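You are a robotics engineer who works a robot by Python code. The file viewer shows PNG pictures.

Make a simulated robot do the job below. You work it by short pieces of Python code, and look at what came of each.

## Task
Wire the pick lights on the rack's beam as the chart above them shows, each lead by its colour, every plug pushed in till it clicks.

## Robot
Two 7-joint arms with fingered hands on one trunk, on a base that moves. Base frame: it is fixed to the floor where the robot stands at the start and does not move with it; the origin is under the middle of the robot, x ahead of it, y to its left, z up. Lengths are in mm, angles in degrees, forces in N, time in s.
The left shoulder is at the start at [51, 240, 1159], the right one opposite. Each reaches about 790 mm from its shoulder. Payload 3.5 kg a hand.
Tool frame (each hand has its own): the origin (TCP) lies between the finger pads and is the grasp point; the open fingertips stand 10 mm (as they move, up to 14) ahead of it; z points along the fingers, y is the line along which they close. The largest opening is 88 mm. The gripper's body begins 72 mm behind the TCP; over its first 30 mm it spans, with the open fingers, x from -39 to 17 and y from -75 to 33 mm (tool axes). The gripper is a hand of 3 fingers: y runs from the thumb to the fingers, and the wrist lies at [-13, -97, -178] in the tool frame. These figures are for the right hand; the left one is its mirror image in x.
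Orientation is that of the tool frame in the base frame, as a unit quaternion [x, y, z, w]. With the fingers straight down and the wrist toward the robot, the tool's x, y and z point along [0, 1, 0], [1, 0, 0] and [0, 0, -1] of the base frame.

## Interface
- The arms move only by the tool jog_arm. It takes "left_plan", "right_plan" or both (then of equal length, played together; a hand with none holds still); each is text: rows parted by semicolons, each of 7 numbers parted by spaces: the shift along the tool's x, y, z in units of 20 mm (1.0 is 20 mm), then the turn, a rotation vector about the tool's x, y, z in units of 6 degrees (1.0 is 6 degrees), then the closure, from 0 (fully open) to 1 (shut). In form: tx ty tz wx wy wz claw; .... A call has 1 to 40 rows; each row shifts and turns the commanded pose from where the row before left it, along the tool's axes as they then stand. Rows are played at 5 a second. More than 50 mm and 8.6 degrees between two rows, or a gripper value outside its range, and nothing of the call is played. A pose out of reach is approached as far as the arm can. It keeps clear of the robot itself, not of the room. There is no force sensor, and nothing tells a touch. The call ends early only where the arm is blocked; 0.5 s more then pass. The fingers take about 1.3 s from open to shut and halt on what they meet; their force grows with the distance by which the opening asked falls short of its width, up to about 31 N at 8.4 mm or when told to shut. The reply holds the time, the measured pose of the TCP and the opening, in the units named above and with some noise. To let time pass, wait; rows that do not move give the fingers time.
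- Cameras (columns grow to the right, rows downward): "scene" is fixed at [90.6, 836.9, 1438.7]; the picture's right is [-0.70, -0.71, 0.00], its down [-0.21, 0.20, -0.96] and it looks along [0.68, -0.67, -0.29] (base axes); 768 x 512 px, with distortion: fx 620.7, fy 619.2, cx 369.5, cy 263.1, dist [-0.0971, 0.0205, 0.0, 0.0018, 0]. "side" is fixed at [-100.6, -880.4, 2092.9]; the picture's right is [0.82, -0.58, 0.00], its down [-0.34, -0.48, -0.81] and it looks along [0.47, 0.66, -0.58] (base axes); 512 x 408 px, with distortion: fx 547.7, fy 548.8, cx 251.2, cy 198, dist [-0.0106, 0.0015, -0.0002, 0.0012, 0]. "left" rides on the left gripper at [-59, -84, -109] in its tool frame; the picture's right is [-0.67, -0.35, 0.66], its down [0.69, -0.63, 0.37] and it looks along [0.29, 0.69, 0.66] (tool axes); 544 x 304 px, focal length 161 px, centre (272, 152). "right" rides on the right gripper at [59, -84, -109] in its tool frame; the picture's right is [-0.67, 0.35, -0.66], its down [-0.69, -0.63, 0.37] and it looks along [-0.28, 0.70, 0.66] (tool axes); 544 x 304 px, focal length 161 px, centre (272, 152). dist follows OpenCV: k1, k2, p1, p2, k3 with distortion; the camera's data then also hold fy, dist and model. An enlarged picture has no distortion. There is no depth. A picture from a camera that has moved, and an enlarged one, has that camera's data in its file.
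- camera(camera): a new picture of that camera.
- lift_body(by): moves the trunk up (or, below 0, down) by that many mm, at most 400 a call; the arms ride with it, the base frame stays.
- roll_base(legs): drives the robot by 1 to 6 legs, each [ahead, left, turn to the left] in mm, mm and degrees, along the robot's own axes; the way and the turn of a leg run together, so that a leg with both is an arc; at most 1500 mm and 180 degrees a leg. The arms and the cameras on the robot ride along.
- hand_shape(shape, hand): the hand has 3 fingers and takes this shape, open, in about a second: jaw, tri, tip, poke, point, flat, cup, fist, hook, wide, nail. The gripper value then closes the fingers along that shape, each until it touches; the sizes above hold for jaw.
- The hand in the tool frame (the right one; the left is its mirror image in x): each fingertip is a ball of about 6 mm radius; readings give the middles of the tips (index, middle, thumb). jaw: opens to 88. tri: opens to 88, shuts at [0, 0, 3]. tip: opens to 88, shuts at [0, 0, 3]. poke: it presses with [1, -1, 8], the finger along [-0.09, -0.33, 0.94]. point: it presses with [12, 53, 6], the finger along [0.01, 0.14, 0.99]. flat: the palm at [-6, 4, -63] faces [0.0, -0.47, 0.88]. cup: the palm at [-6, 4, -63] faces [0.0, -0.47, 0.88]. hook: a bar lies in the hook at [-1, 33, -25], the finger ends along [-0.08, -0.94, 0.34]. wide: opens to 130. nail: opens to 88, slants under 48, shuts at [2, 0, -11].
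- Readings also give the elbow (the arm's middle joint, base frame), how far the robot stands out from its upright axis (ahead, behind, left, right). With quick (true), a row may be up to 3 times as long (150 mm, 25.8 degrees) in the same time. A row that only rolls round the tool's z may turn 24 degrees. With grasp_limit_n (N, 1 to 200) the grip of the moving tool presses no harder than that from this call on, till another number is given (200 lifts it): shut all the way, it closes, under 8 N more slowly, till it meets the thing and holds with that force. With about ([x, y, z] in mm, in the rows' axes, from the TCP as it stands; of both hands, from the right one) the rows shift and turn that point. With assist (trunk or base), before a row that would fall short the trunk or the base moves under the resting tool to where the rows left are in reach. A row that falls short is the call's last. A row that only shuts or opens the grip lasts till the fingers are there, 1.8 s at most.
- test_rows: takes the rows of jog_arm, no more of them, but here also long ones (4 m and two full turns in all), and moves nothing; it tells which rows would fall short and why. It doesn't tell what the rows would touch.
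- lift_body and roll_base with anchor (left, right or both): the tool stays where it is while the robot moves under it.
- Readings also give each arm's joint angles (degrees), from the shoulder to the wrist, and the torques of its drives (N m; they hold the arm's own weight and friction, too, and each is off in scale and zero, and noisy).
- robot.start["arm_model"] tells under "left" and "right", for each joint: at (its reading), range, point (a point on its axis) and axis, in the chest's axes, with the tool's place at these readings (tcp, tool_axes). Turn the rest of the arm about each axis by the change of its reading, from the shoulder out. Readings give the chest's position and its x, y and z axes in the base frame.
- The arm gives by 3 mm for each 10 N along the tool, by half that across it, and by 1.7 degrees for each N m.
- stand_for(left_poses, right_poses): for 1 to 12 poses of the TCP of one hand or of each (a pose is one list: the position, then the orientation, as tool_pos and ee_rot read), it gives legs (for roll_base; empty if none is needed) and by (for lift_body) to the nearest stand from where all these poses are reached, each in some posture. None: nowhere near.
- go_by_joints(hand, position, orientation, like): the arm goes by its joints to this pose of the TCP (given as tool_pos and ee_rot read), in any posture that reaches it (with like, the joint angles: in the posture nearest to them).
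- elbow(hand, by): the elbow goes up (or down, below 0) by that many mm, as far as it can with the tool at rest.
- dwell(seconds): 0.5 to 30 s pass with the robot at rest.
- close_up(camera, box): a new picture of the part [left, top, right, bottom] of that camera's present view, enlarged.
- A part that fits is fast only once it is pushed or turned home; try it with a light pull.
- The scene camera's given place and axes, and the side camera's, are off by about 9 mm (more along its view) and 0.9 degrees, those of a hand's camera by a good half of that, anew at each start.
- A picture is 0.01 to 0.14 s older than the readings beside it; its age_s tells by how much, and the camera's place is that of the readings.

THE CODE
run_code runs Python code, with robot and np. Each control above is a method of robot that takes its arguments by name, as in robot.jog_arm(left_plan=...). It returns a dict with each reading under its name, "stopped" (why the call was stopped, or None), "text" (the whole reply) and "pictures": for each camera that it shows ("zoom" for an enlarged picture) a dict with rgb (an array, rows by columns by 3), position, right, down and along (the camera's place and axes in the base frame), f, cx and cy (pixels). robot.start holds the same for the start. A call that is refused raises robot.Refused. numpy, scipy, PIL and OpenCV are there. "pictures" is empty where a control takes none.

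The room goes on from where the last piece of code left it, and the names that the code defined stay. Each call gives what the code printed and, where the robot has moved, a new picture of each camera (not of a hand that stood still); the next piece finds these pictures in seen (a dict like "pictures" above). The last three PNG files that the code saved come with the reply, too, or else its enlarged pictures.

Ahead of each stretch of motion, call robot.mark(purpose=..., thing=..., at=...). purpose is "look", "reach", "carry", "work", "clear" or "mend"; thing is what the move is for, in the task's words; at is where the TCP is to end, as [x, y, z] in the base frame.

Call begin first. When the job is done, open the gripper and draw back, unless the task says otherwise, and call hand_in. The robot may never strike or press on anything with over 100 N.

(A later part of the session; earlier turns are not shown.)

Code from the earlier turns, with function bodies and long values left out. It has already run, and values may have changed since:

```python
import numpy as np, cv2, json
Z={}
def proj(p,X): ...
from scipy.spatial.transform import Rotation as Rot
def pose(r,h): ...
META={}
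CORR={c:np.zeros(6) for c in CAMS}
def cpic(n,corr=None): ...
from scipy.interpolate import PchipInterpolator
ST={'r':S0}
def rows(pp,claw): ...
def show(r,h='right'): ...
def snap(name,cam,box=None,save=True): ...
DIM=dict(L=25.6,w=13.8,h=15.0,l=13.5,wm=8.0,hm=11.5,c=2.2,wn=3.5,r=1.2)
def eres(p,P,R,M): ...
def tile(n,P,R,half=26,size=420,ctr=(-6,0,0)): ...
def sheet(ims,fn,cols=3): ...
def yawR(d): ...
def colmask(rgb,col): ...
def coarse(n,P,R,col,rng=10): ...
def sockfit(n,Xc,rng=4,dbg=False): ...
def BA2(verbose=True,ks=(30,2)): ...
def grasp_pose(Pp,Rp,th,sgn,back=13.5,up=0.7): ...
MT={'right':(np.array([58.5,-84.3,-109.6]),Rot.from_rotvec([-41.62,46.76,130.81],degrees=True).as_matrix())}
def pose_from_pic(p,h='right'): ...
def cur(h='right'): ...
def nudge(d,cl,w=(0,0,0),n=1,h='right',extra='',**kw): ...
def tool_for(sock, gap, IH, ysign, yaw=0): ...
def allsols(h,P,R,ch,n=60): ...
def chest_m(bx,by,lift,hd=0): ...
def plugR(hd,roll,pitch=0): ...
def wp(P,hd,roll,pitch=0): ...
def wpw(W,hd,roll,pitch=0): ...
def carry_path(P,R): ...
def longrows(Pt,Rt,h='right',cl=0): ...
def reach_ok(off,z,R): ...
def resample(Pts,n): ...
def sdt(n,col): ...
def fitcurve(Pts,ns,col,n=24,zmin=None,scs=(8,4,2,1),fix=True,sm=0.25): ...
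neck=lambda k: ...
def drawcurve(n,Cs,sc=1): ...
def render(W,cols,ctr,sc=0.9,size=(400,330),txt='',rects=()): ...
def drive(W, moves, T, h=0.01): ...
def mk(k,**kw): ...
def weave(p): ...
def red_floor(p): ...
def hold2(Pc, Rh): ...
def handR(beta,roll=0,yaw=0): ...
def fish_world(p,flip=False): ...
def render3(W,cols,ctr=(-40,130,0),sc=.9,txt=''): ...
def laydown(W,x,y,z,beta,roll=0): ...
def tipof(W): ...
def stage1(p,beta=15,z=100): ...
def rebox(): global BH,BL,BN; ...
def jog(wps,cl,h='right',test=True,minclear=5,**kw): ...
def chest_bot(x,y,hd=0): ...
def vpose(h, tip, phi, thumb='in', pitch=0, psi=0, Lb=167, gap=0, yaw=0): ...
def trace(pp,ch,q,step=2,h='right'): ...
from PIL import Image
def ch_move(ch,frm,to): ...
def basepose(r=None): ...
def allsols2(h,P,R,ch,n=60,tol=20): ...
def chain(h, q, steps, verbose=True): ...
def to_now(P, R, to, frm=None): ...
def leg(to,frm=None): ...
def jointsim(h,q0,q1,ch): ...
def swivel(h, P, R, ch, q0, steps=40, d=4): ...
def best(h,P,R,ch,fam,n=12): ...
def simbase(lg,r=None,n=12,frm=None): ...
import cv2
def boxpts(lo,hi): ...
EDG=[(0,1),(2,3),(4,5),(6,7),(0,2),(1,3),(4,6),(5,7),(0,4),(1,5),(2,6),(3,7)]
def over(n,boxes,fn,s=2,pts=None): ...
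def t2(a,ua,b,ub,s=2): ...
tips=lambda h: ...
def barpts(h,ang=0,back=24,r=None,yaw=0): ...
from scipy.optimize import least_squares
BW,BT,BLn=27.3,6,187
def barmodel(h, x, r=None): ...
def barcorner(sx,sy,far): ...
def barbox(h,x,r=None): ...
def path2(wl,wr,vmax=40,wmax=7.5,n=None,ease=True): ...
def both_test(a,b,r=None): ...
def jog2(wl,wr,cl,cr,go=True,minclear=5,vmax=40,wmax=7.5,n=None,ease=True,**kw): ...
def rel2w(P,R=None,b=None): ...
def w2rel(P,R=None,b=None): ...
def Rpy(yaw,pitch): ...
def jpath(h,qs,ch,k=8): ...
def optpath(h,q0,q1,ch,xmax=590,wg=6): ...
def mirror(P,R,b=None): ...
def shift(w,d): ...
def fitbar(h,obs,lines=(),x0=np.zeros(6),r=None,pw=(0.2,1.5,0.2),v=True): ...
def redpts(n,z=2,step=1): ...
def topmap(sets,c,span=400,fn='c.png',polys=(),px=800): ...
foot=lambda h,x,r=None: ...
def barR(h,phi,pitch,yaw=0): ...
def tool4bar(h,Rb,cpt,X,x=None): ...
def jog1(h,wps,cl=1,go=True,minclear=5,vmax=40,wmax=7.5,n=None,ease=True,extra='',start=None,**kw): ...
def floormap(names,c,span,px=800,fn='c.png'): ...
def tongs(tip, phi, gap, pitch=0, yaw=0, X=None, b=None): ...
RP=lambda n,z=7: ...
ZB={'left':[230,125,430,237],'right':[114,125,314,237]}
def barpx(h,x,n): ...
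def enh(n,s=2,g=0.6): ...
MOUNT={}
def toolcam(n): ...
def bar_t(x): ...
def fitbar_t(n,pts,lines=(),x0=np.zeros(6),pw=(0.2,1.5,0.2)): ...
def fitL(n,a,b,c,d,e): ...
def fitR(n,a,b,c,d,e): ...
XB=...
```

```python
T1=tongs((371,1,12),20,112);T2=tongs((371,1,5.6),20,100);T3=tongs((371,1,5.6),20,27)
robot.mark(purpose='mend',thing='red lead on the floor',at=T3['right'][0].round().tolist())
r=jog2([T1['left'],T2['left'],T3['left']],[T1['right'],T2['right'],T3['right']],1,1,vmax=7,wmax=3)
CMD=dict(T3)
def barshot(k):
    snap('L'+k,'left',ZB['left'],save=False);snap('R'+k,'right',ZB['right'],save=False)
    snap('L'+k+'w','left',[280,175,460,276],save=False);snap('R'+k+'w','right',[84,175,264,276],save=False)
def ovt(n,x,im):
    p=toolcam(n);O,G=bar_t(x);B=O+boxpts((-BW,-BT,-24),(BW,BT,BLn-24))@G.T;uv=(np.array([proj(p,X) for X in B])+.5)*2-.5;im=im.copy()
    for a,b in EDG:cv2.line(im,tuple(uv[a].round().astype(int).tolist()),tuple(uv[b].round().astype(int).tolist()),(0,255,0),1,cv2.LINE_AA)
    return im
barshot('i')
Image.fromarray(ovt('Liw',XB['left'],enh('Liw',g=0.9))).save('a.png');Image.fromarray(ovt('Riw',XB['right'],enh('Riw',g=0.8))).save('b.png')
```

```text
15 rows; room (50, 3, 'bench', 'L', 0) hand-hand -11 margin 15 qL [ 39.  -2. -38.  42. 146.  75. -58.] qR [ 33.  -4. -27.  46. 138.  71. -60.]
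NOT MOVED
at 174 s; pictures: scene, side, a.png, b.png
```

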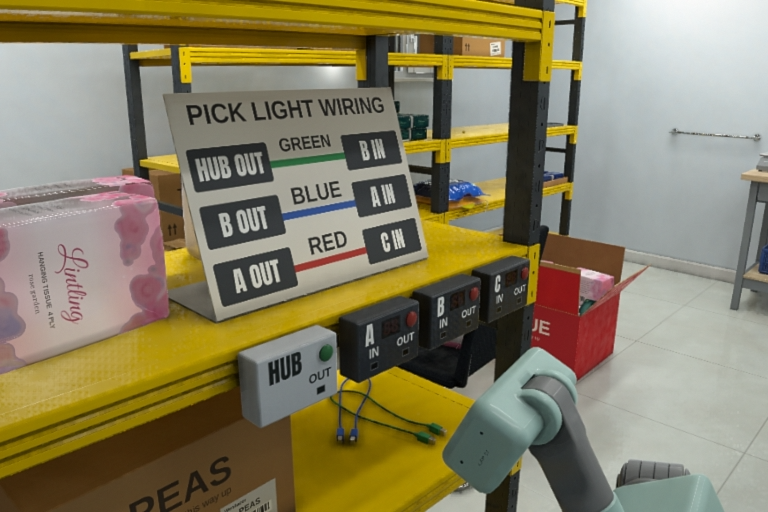

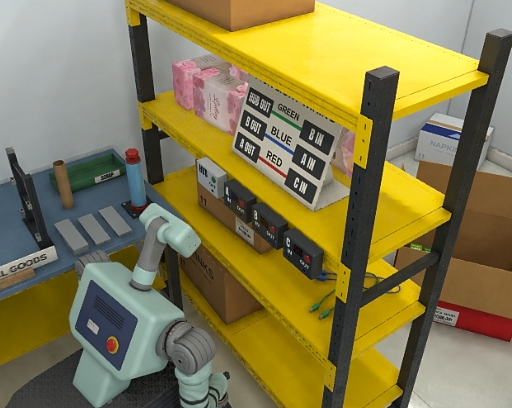

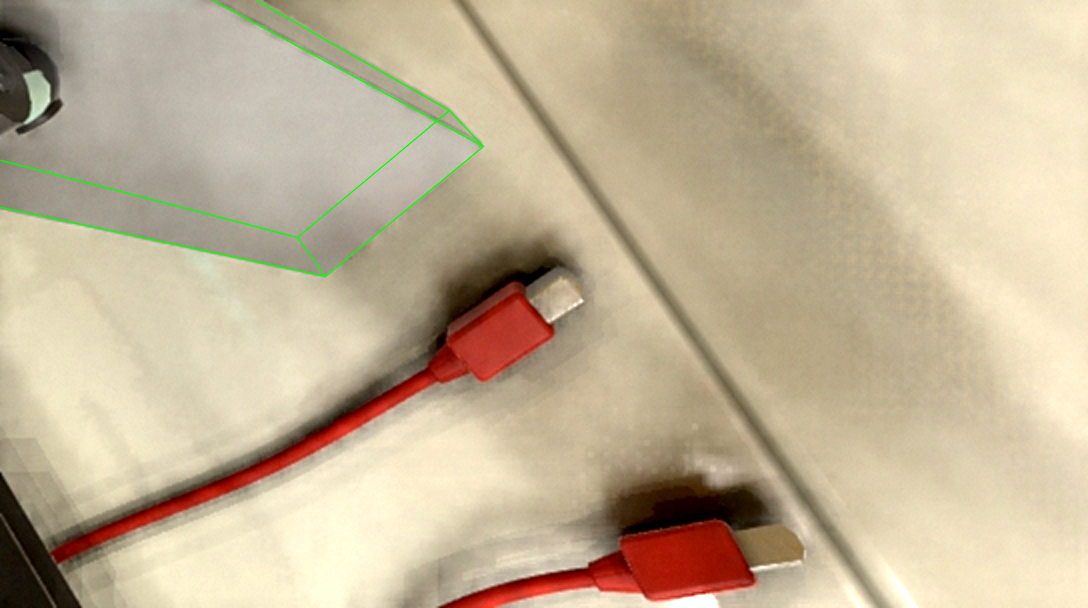

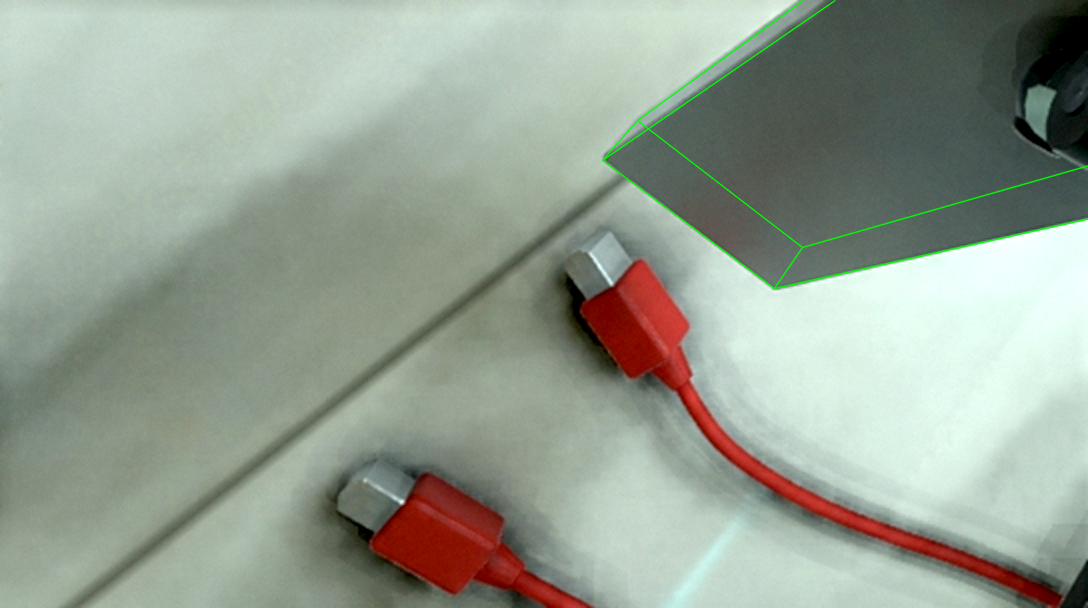

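```python
T1=tongs((371,1,13),24,112);T2=tongs((371,1,6.3),25,100);T3=tongs((371,1,6.3),25,27)
r=jog2([T1['left'],T2['left'],T3['left']],[T1['right'],T2['right'],T3['right']],1,1,vmax=7,wmax=3)
CMD=dict(T3)
barshot('i')
Image.fromarray(ovt('Liw',XB['left'],enh('Liw',g=0.9))).save('a.png');Image.fromarray(ovt('Riw',XB['right'],enh('Riw',g=0.8))).save('b.png')
```

```text
15 rows; room (50, 3, 'bench', 'L', 0) hand-hand 51 margin 11 qL [ 36.   2. -36.  47. 151.  70. -61.] qR [ 31.  -1. -25.  50. 144.  65. -64.]
t 177.4 stopped None | left [474.6 377.  155.8] open 9.0 q [35.4, 1.7, -35.1, 48.0, 150.1, 70.9, -62.0] elbow [290.6, 465.1, 562.1] clear (77, 1, 'bench')
t 177.4 stopped None | right [507.8 198.5 156.3] open 9.8 q [30.8, -0.3, -26.6, 51.0, 145.2, 66.5, -63.2] elbow [350.6, 47.6, 561.4] clear (116, 15, 'low')
   err left [ 0.7  0.1 -0.4] [0.1 0.  0. ] [[-5.2, 8.9, 3.5], [9.6, 9.4, 3.4], [-0.2, -12.5, 1.7]]
   err right [ 1.5 -0.6  1.7] [-0.   0.   0.1] [[4.8, 9.9, 3.6], [-9.6, 10.2, 3.4], [1.9, -11.0, 1.8]]
at 178 s; pictures: scene, right, left, side, a.png, b.png
```

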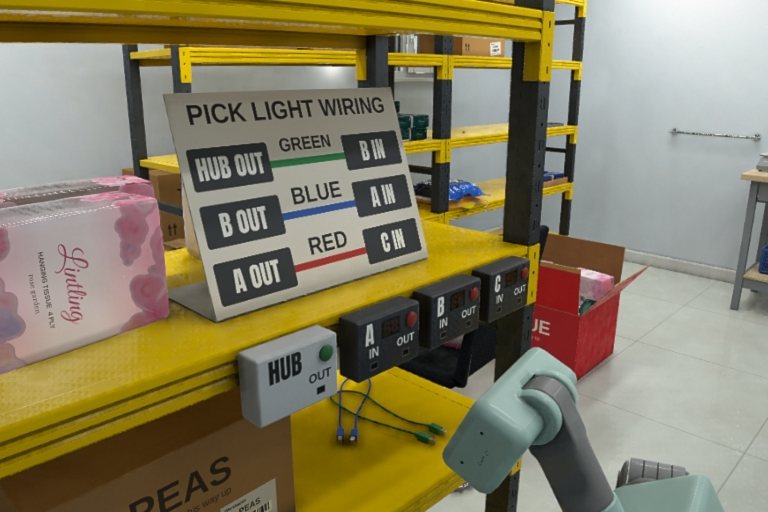

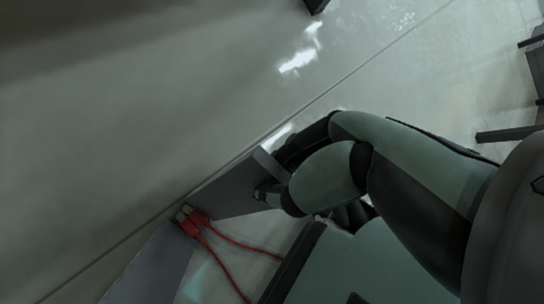

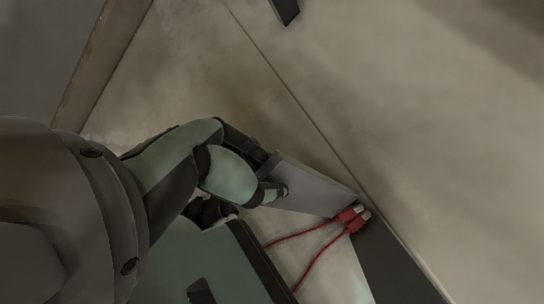

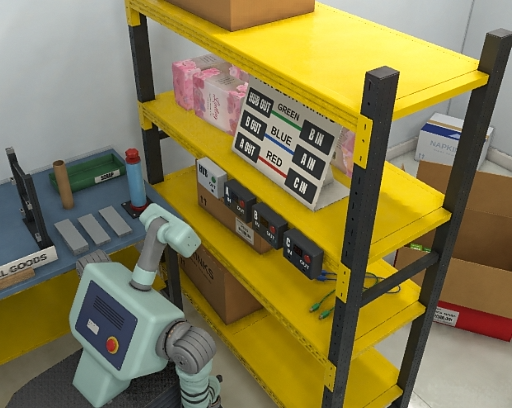

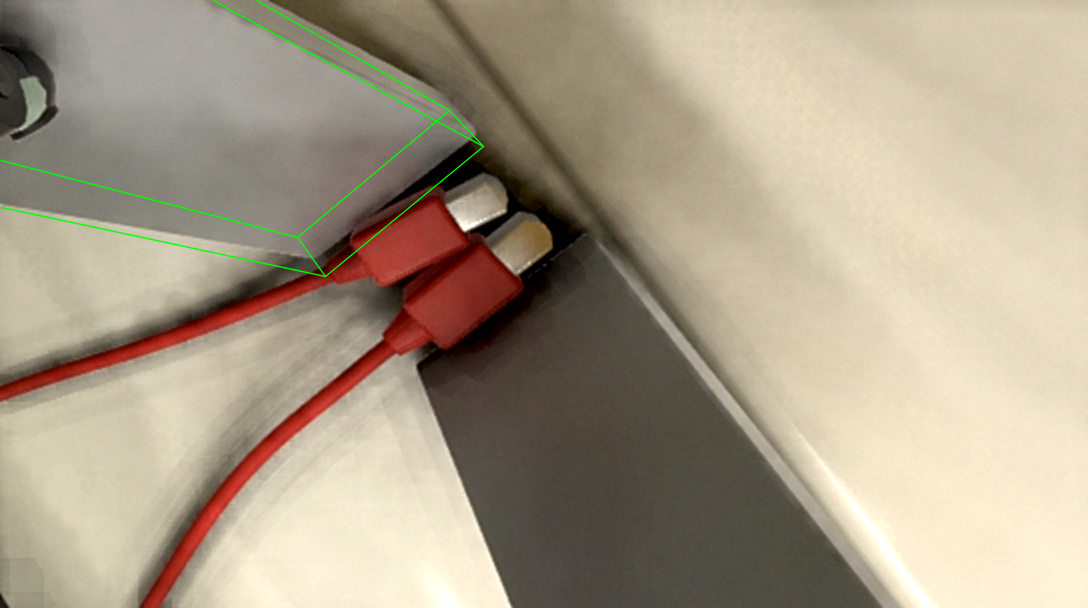

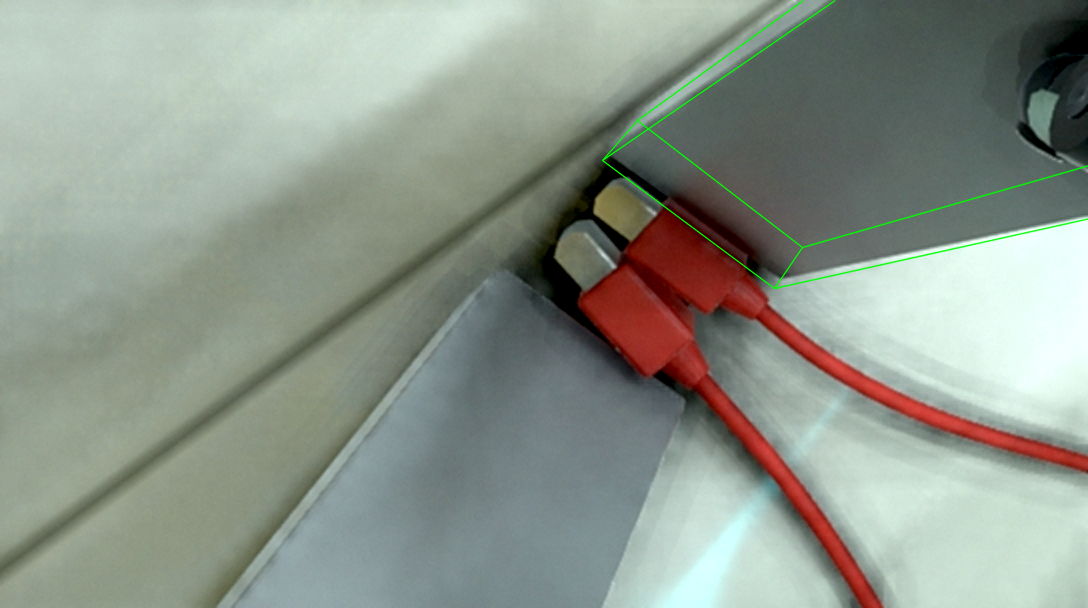

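```python
def squeeze(a,n=3):
    row='; '.join(['0 %.4f 0 %.4f 0 0 1'%(3*np.radians(a/n)/20,a/n/6)]*n)
    r=robot.jog_arm(left_plan=row,right_plan=row);show(r,'left');show(r,'right');print(r['left_fingertips'],r['right_fingertips']);return r
r=squeeze(9)
def barview(k):
    barshot(k)
    a=ovt('L'+k+'w',XB['left'],enh('L'+k+'w',g=0.9));b=ovt('R'+k+'w',XB['right'],enh('R'+k+'w',g=0.8))
    Image.fromarray(a).save('a.png');Image.fromarray(b).save('b.png')
    Image.fromarray(np.hstack([ovt('L'+k,XB['left'],enh('L'+k,g=0.9))[:,:544],ovt('R'+k,XB['right'],enh('R'+k,g=0.8))[:,544:]])).save('c.png')
barview('j')
```

```text
t 178.8 stopped None | left [473.  376.8 154.8] open 8.1 q [32.2, 4.6, -31.1, 52.6, 160.5, 63.2, -68.7] elbow [269.5, 483.6, 558.2] clear (75, 1, 'bench')
t 178.8 stopped None | right [507.2 198.5 153.8] open 9.8 q [28.2, 2.1, -23.4, 54.4, 157.1, 58.7, -70.2] elbow [342.8, 29.3, 559.4] clear (112, 15, 'low')
[[-5.2, 8.9, 3.5], [9.6, 9.4, 3.4], [-0.2, -12.5, 1.7]] [[4.6, 9.0, 3.1], [-9.6, 10.2, 3.4], [0.8, -12.8, 2.9]]
at 179 s; pictures: scene, right, left, side, a.png, b.png, c.png
```

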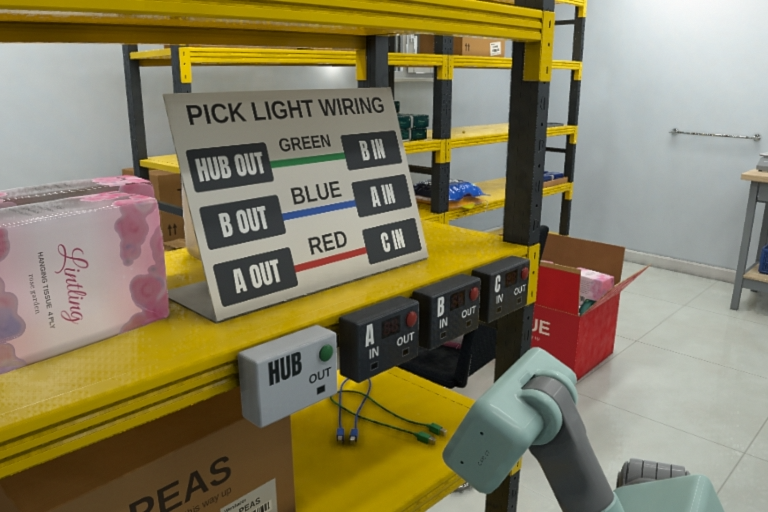

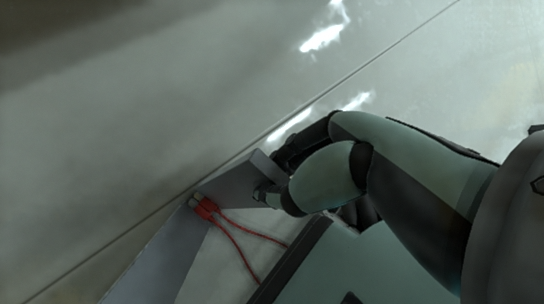

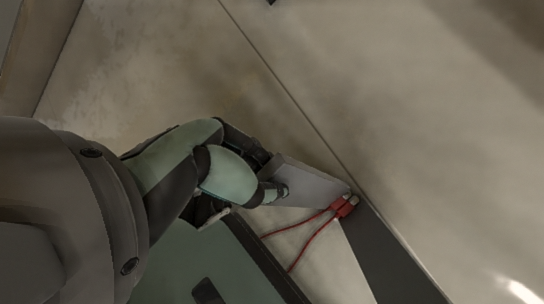

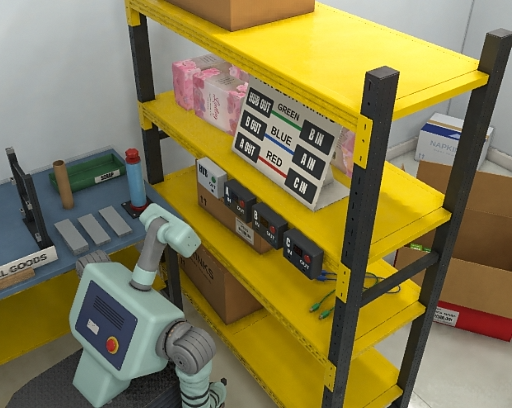

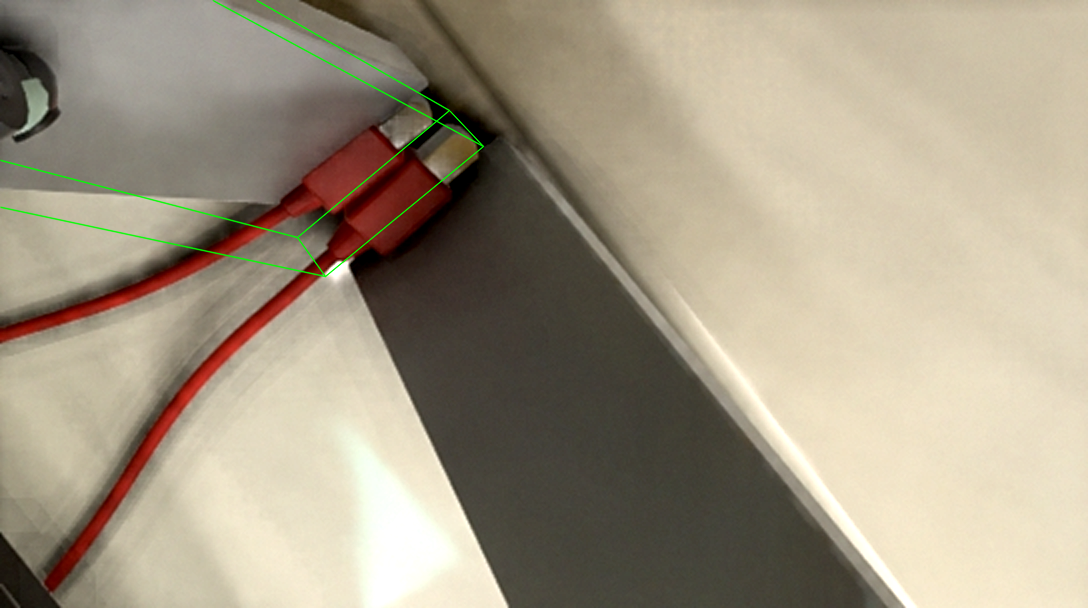

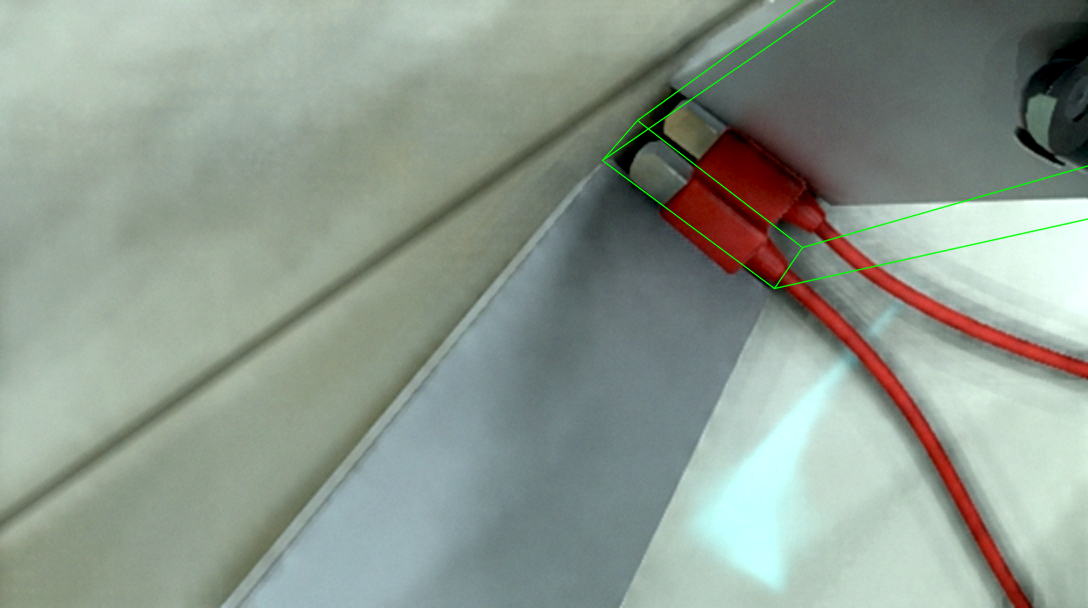

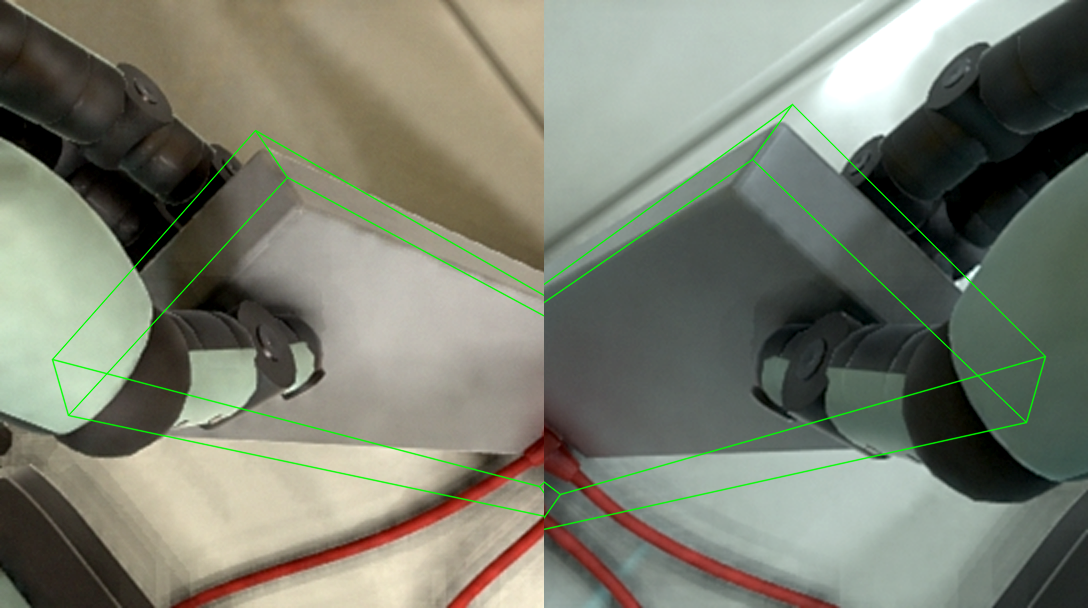

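```python
SQ=9
for h in CMD:
    P,R=CMD[h];R2=R@Rot.from_euler('x',SQ,degrees=True).as_matrix();CMD[h]=(P+R@[0,0,3]-R2@[0,0,3],R2)
    Pm,Rm=pose(ST['r'],h);print(h,Pm-CMD[h][0],np.degrees(Rot.from_matrix(Rm@R2.T).as_rotvec()))
REF={h:w2rel(*CMD[h]) for h in CMD};TIP0=np.array([371,1,6.3]);TS={'tip':TIP0.copy(),'pitch':0,'sq':0,'yaw':0,'open':0}
def tongpose(tip,pitch,sq=0,yaw=0,op=0):
    G=yawR(yaw)@Rot.from_euler('y',-pitch,degrees=True).as_matrix();out={}
    for h,s in (('left',1),('right',-1)):
        P,R=REF[h];R2=R@Rot.from_euler('x',sq,degrees=True).as_matrix();P=P+R@[0,0,3]-R2@[0,0,3]+[0,s*op/2,0]
        out[h]=rel2w(np.array(tip,float)+G@(P-TIP0),G@R2)
    return out
def tongmove(steps,vmax=15,wmax=2.5,go=True,minclear=5,verbose=False):
    # steps: (x,y,z,pitch,sq,yaw,open)
    K=np.array([[*TS['tip'],TS['pitch'],TS['sq'],TS['yaw'],TS['open']]]+[list(s)+[0]*(7-len(s)) for s in steps],float)
    seg=np.maximum(np.linalg.norm(np.diff(K[:,[0,1,2,6]],axis=0),axis=1)/vmax,np.abs(np.diff(K[:,3:6],axis=0)).max(1)/wmax)+1e-3;s=np.r_[0,np.cumsum(seg)]
    N=int(np.ceil(s[-1]+1.8));v=np.ones(N);v[0]=v[-1]=0.35
    if N>5:v[1]=v[-2]=0.75
    u=np.r_[0,np.cumsum(v)/v.sum()*s[-1]];KK=PchipInterpolator(s,K)(np.clip(u,0,s[-1]))
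    TT=[tongpose(k[:3],*k[3:]) for k in KK];a=[t['left'] for t in TT];b=[t['right'] for t in TT]
    w,hh=both_test(a,b)
    if N>40:print('too many rows',N);return
    L,R_=rows(a,1),rows(b,1);t=robot.test_rows(left_plan=L,right_plan=R_)['text'];ok='fall short' not in t
    if not ok:print(t[:700])
    if go and ok and w>minclear and hh>0:
        r=robot.jog_arm(left_plan=L,right_plan=R_);show(r,'left');show(r,'right');k=KK[-1];TS.update(tip=k[:3],pitch=k[3],sq=k[4],yaw=k[5],open=k[6])
        for h in ('left','right'):
            P,R=pose(r,h);print('   err',h,P-TT[-1][h][0],np.degrees(Rot.from_matrix(R@TT[-1][h][1].T).as_rotvec()),r[h+'_fingertips'])
        return r
    elif go:print('NOT MOVED')
robot.mark(purpose='mend',thing='red lead on the floor',at=tongpose((390,1,26),12)['right'][0].round().tolist())
r=tongmove([(390,1,26,12,1)],vmax=8)
barview('k')
```

```text
left [-0.9 -0.5 -1.1] [ 0.1 -0.1  0.1]
right [ 0.8 -0.2 -0.5] [-0.3 -0.3 -0.2]
7 rows; room (74, 2, 'bench', 'L', 3) hand-hand 108 margin 3 qL [ 22.   6. -32.  63. 149.  55. -58.] qR [ 19.   2. -24.  63. 147.  47. -60.]
t 181.3 stopped None | left [461.6 374.1 173.1] open 8.0 q [22.3, 6.9, -33.6, 64.5, 149.2, 55.5, -56.9] elbow [218.2, 489.0, 562.1] clear (71, 3, 'bench')
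t 181.3 stopped None | right [495.3 195.5 170.9] open 9.8 q [18.7, 4.0, -26.9, 64.4, 147.7, 48.7, -57.7] elbow [295.7, 4.8, 565.8] clear (156, 15, 'low')
   err left [-0.4 -0.8  0.5] [-0.2 -0.2  0.1] [[-5.2, 8.9, 3.5], [9.8, 9.7, 4.3], [-0.2, -12.5, 1.7]]
   err right [ 0.4 -0.9  0.7] [ 0.  -0.  -0.1] [[4.6, 9.0, 3.1], [-9.6, 10.2, 3.4], [0.2, -12.1, 2.8]]
at 181 s; pictures: scene, right, left, side, a.png, b.png, c.png
```

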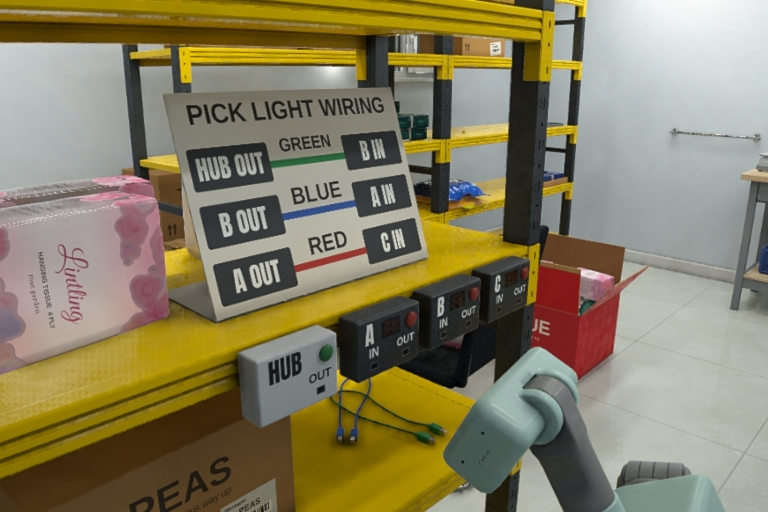

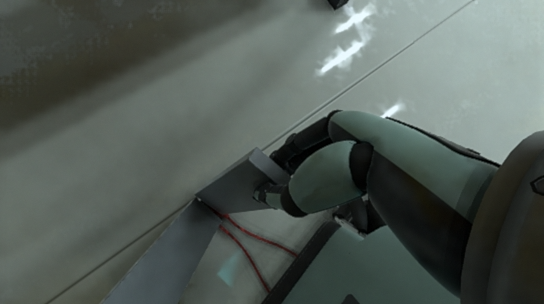

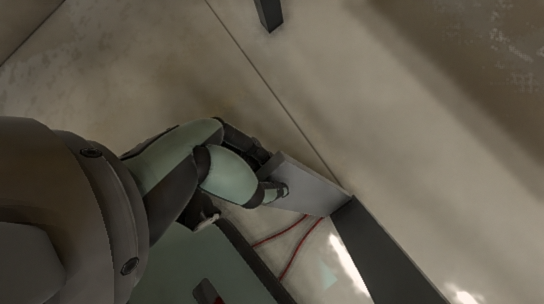

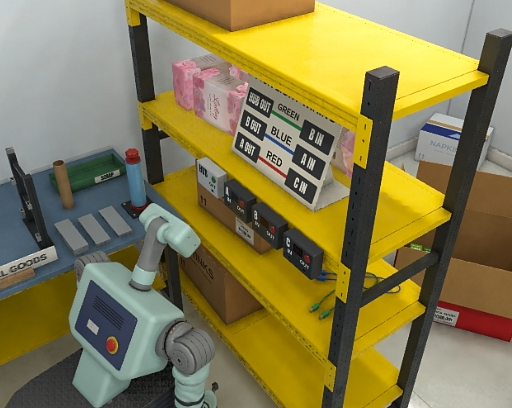

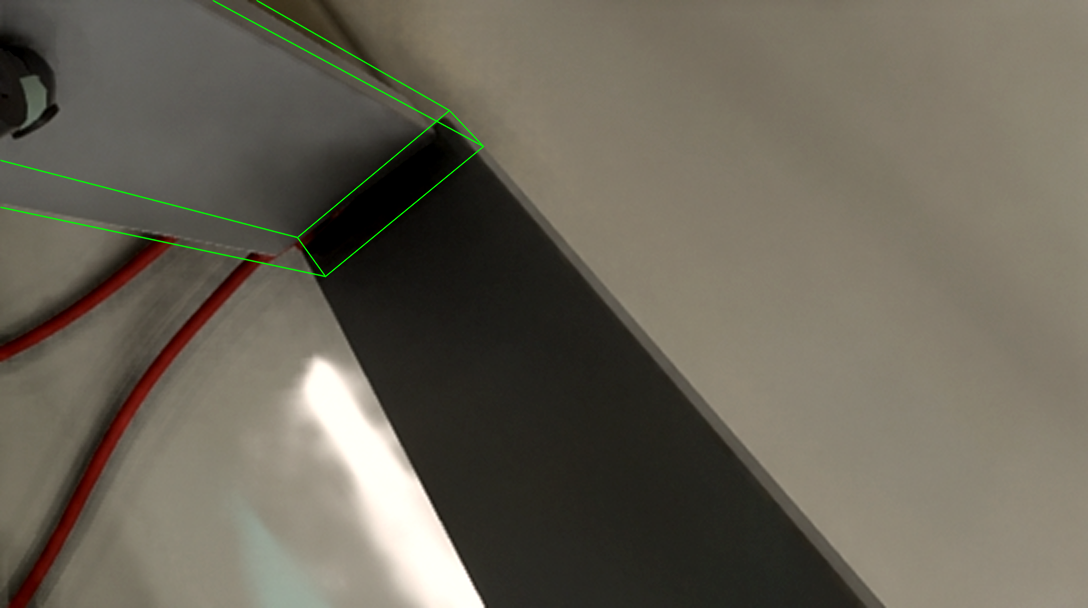

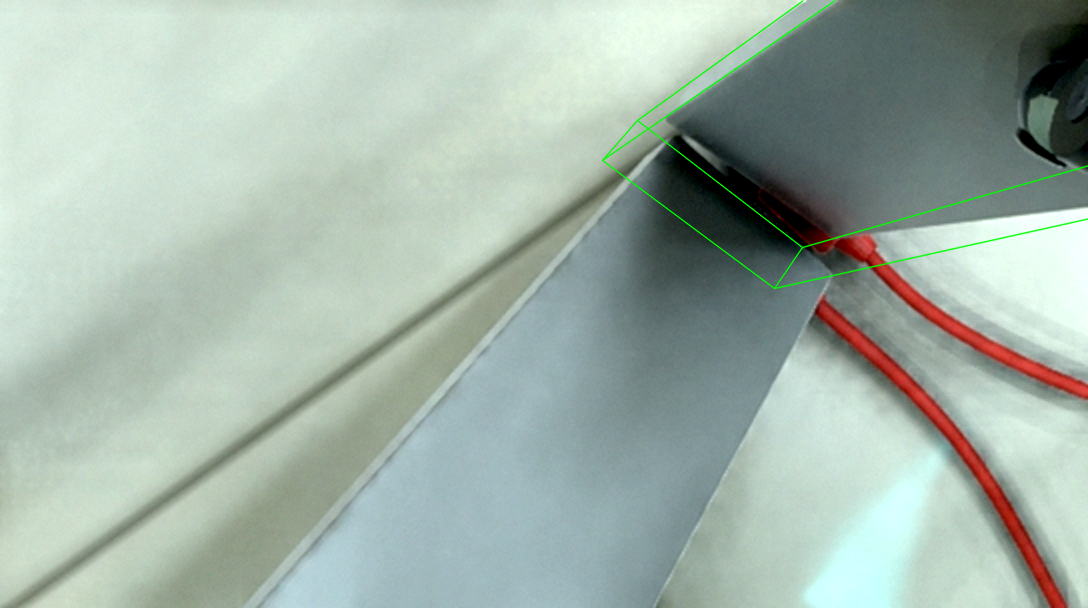

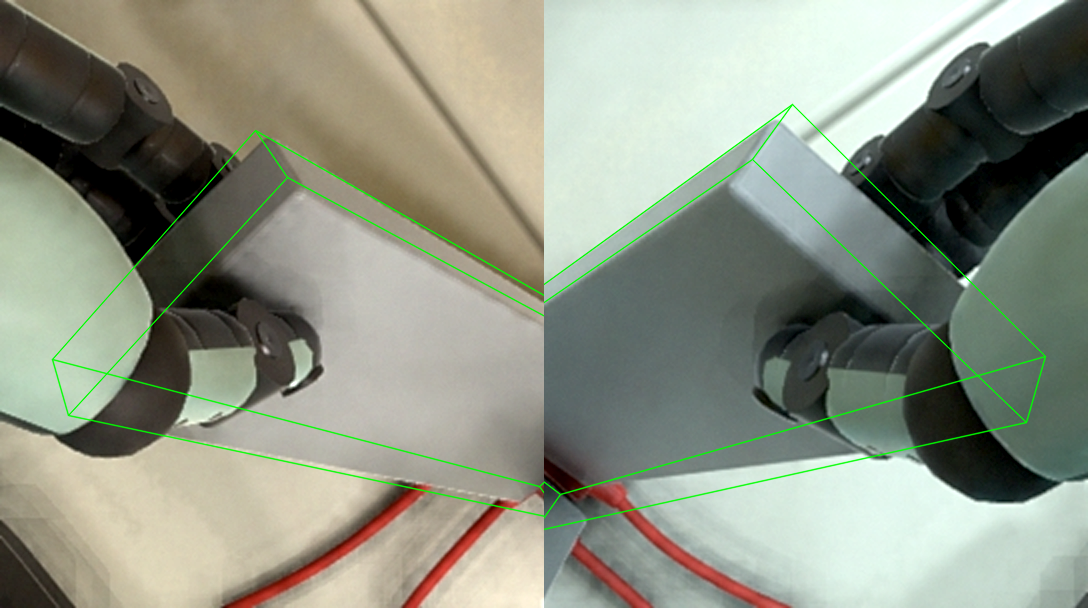

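```python
robot.mark(purpose='mend',thing='red lead on the floor',at=tongpose((375,1,36),0,-4,0,70)['right'][0].round().tolist())
r=tongmove([(380,1,36,5,-2,0,40),(373,1,32,0,-5,0,70)],vmax=15,wmax=3)
barview('l')
Image.fromarray(np.vstack([enh('Ll',g=0.9),enh('Rl',g=0.8)])).save('c.png')
```

```text
7 rows; room (59, 3, 'bench', 'L', 6) hand-hand 113 margin 8 qL [ 29.  10. -34.  64. 156.  75. -70.] qR [ 25.   8. -28.  66. 154.  70. -71.]
t 183.0 stopped None | left [467.8 413.  182.8] open 8.9 q [28.6, 10.7, -33.8, 65.7, 156.3, 75.2, -70.8] elbow [250.5, 510.8, 563.4] clear (58, 3, 'bench')
t 183.0 stopped None | right [515.2 165.6 180.6] open 9.1 q [25.0, 8.8, -28.8, 67.0, 154.4, 70.6, -70.2] elbow [335.1, -9.0, 560.3] clear (108, 15, 'low')
   err left [-1.1  1.2  1. ] [-0.2 -0.1 -0.1] [[-5.2, 8.9, 3.5], [10.5, 8.7, 3.2], [-1.3, -12.2, 3.0]]
   err right [-0.1  0.5  0.4] [ 0.1 -0.1  0.1] [[5.2, 10.4, 3.6], [-9.6, 10.2, 3.4], [0.5, -11.5, 1.3]]
at 183 s; pictures: scene, right, left, side, a.png, b.png, c.png
```

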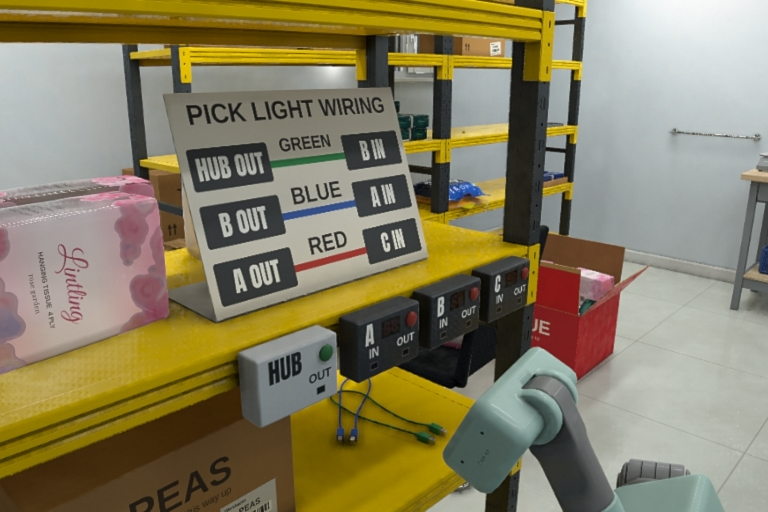

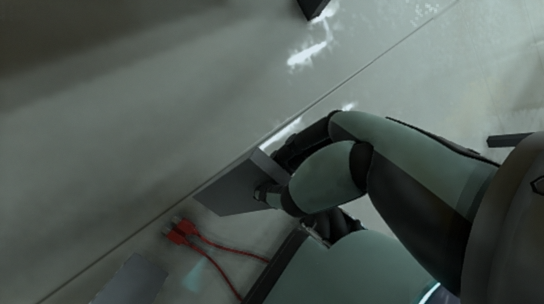

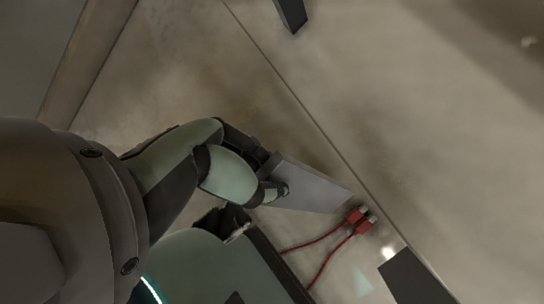

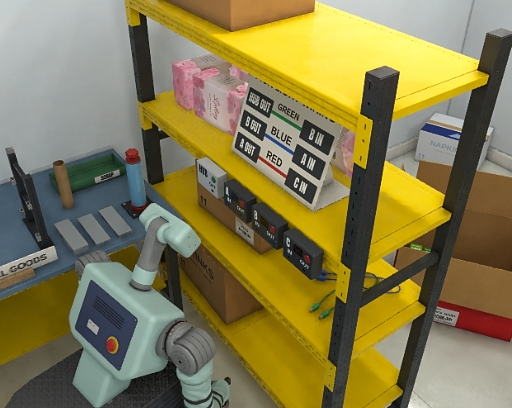

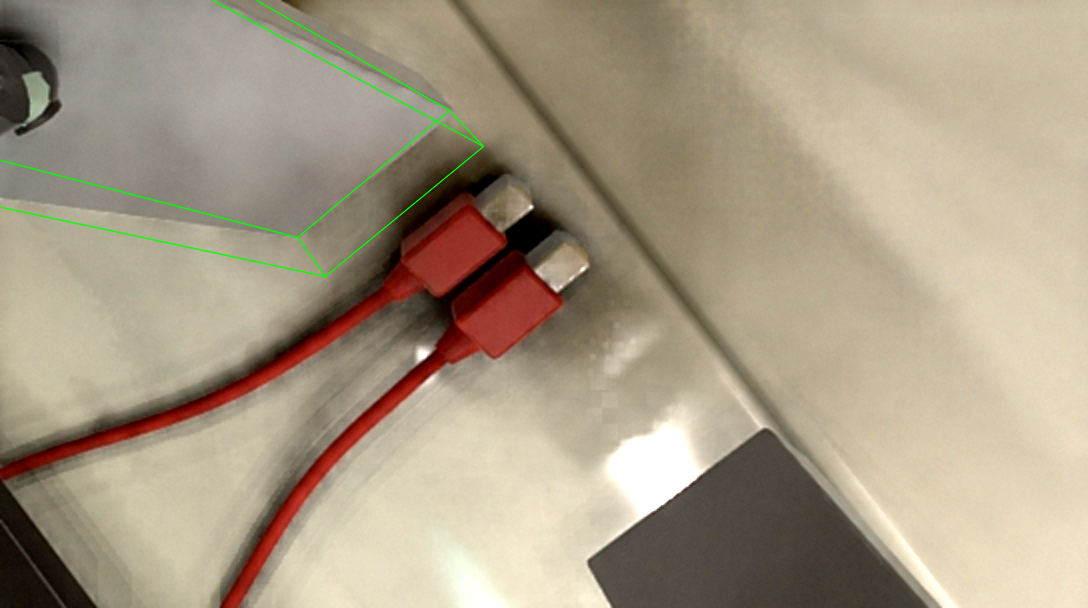

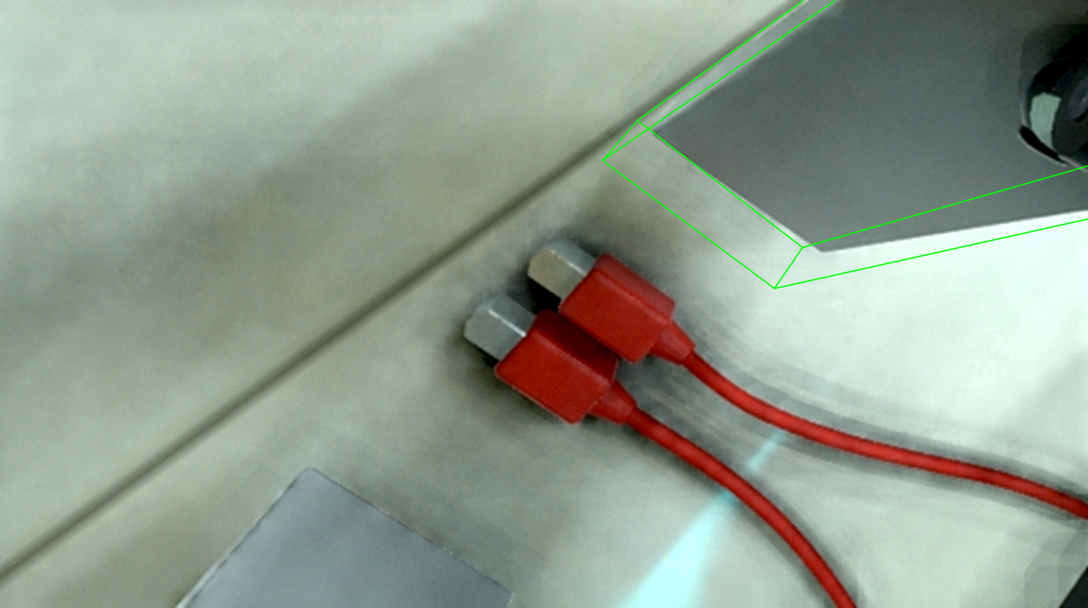

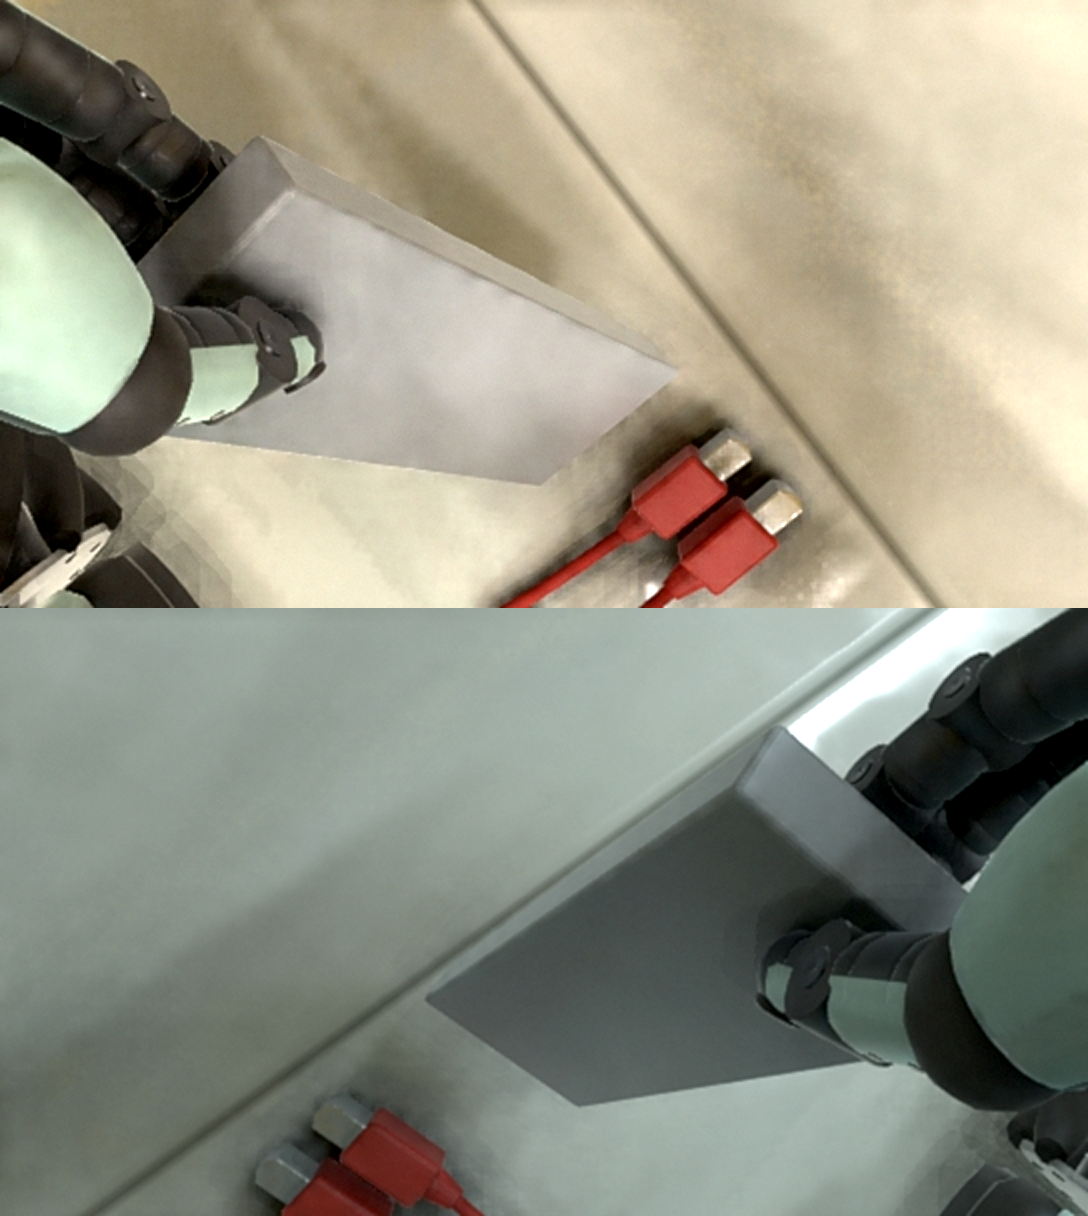

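```python
X_free={'left':fitL('Ll',(260,135),(291,187),(678,370),(541,485),(165,436)),'right':fitR('Rl',(780,725-608),(736,783-608),(425,999-608),(579,1106-608),(860,1062-608))}
for h in XB:print(h,np.array([w2rel(X) for X in foot(h,X_free[h])]))
def crop(n,c,w=130,s=4,g=0.8):
    im=Z[n]['rgb'];x,y=c;a=im[max(0,y-w//2):y+w//2,max(0,x-w//2):x+w//2].astype(float);a=np.clip(a/np.percentile(a,97),0,1)**g*255
    return cv2.resize(a.astype(np.uint8),(w*s,w*s),interpolation=cv2.INTER_CUBIC)
Image.fromarray(np.vstack([np.hstack([crop('Ljw',(190,92)),crop('Rjw',(365,95))]),np.hstack([crop('Llw',(240,132)),crop('Rlw',(288,165))])])).save('a.png')
print(DIM)
```

```text
Ll [ 0.7 -0.4  2.7 -2.8 -1.2 -2.6] res [-1.1  0.7  0.9 -0.4 -0.1  0.2  0.1 -0.1  0.6]
Rl [ 2.2 -0.1  1.4 -5.  -3.6  0.1] res [-0.1 -0.7  0.2  0.8  0.6 -0.1 -0.6  0.3 -0.3]
left [[399.7  50.3  33.1]
 [399.8  61.2  28. ]
 [345.2  61.5  27.8]
 [345.1  50.6  32.9]]
right [[340.8 -49.1  31.6]
 [341.2 -60.   26.6]
 [395.7 -57.8  26. ]
 [395.3 -46.9  31. ]]
{'L': 25.6, 'w': 13.8, 'h': 15.0, 'l': 13.5, 'wm': 8.0, 'hm': 11.5, 'c': 2.2, 'wn': 3.5, 'r': 1.2}
at 183 s; pictures: a.png
```

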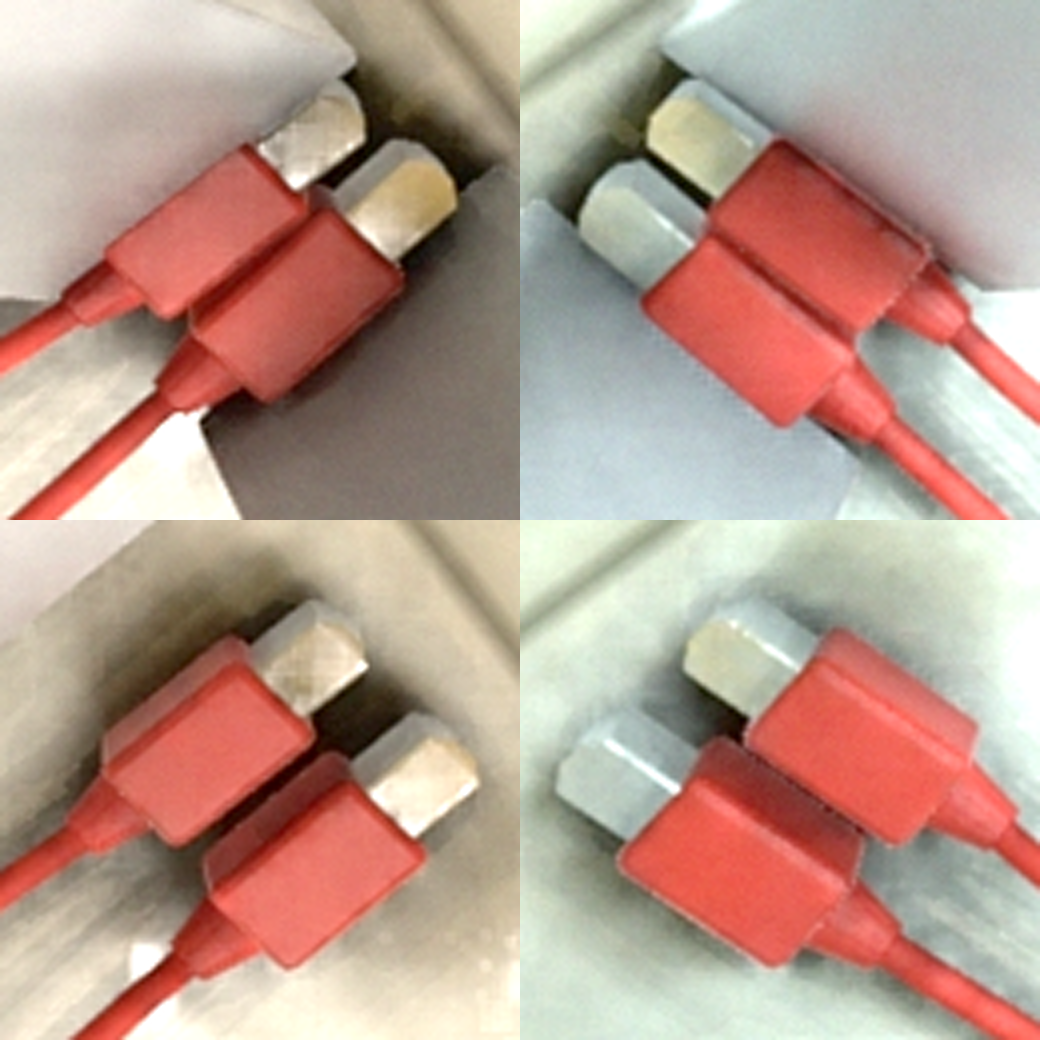

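```python
def pinchpose(tip,phi,gap,a,pitch=0,yaw=0,X0=None):
    X0=X0 or X_free;X={h:np.r_[X0[h][:3],(X0[h][3] if a is None else a),X0[h][4:]] for h in X0}
    return tongs(tip,phi,gap,pitch,yaw,X)
RP=lambda n,z=7:np.array([w2rel(X) for X in redpts(n,z,2)])
for n in ('Llw','Rlw'):
    X=RP(n,11);X=X[X[:,0]>352];print(n,X[:,0].max(),np.percentile(X[:,1],[1,99]))
seq=[pinchpose((369,0,12),22,70,None,2),pinchpose((369,0,7),22,55,None,2),pinchpose((369,0,7),22,29,None,2),pinchpose((369,0,6),17,27,-13,2),pinchpose((369,0,5.5),14,27,-19,2),pinchpose((369,0,5.0),11,27,-24,2)]
for k in range(3,7):
    jog2([s['left'] for s in seq[:k]],[s['right'] for s in seq[:k]],1,1,go=False,vmax=8,wmax=2.5)
```

```text
Llw 382.9244339984479 [-7.7 26.7]
Rlw 381.37282098255463 [-14.2  22.1]
9 rows; room (58, 3, 'bench', 'L', 0) hand-hand 45 margin 7 qL [ 33.   2. -36.  50. 149.  70. -60.] qR [ 29.   1. -30.  53. 145.  64. -57.]
11 rows; room (58, 3, 'bench', 'L', 0) hand-hand 45 margin 7 qL [ 32.   2. -34.  53. 153.  66. -63.] qR [ 28.   0. -30.  55. 147.  63. -58.]
12 rows; room (58, 3, 'bench', 'L', 0) hand-hand 45 margin 7 qL [ 31.   2. -34.  54. 156.  64. -64.] qR [ 27.   1. -29.  56. 151.  61. -60.]
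13 rows; room (58, 3, 'bench', 'L', 0) hand-hand 43 margin 6 qL [ 31.   2. -33.  54. 158.  63. -65.] qR [ 27.   0. -29.  56. 153.  59. -61.]
at 183 s; pictures: scene, side
```

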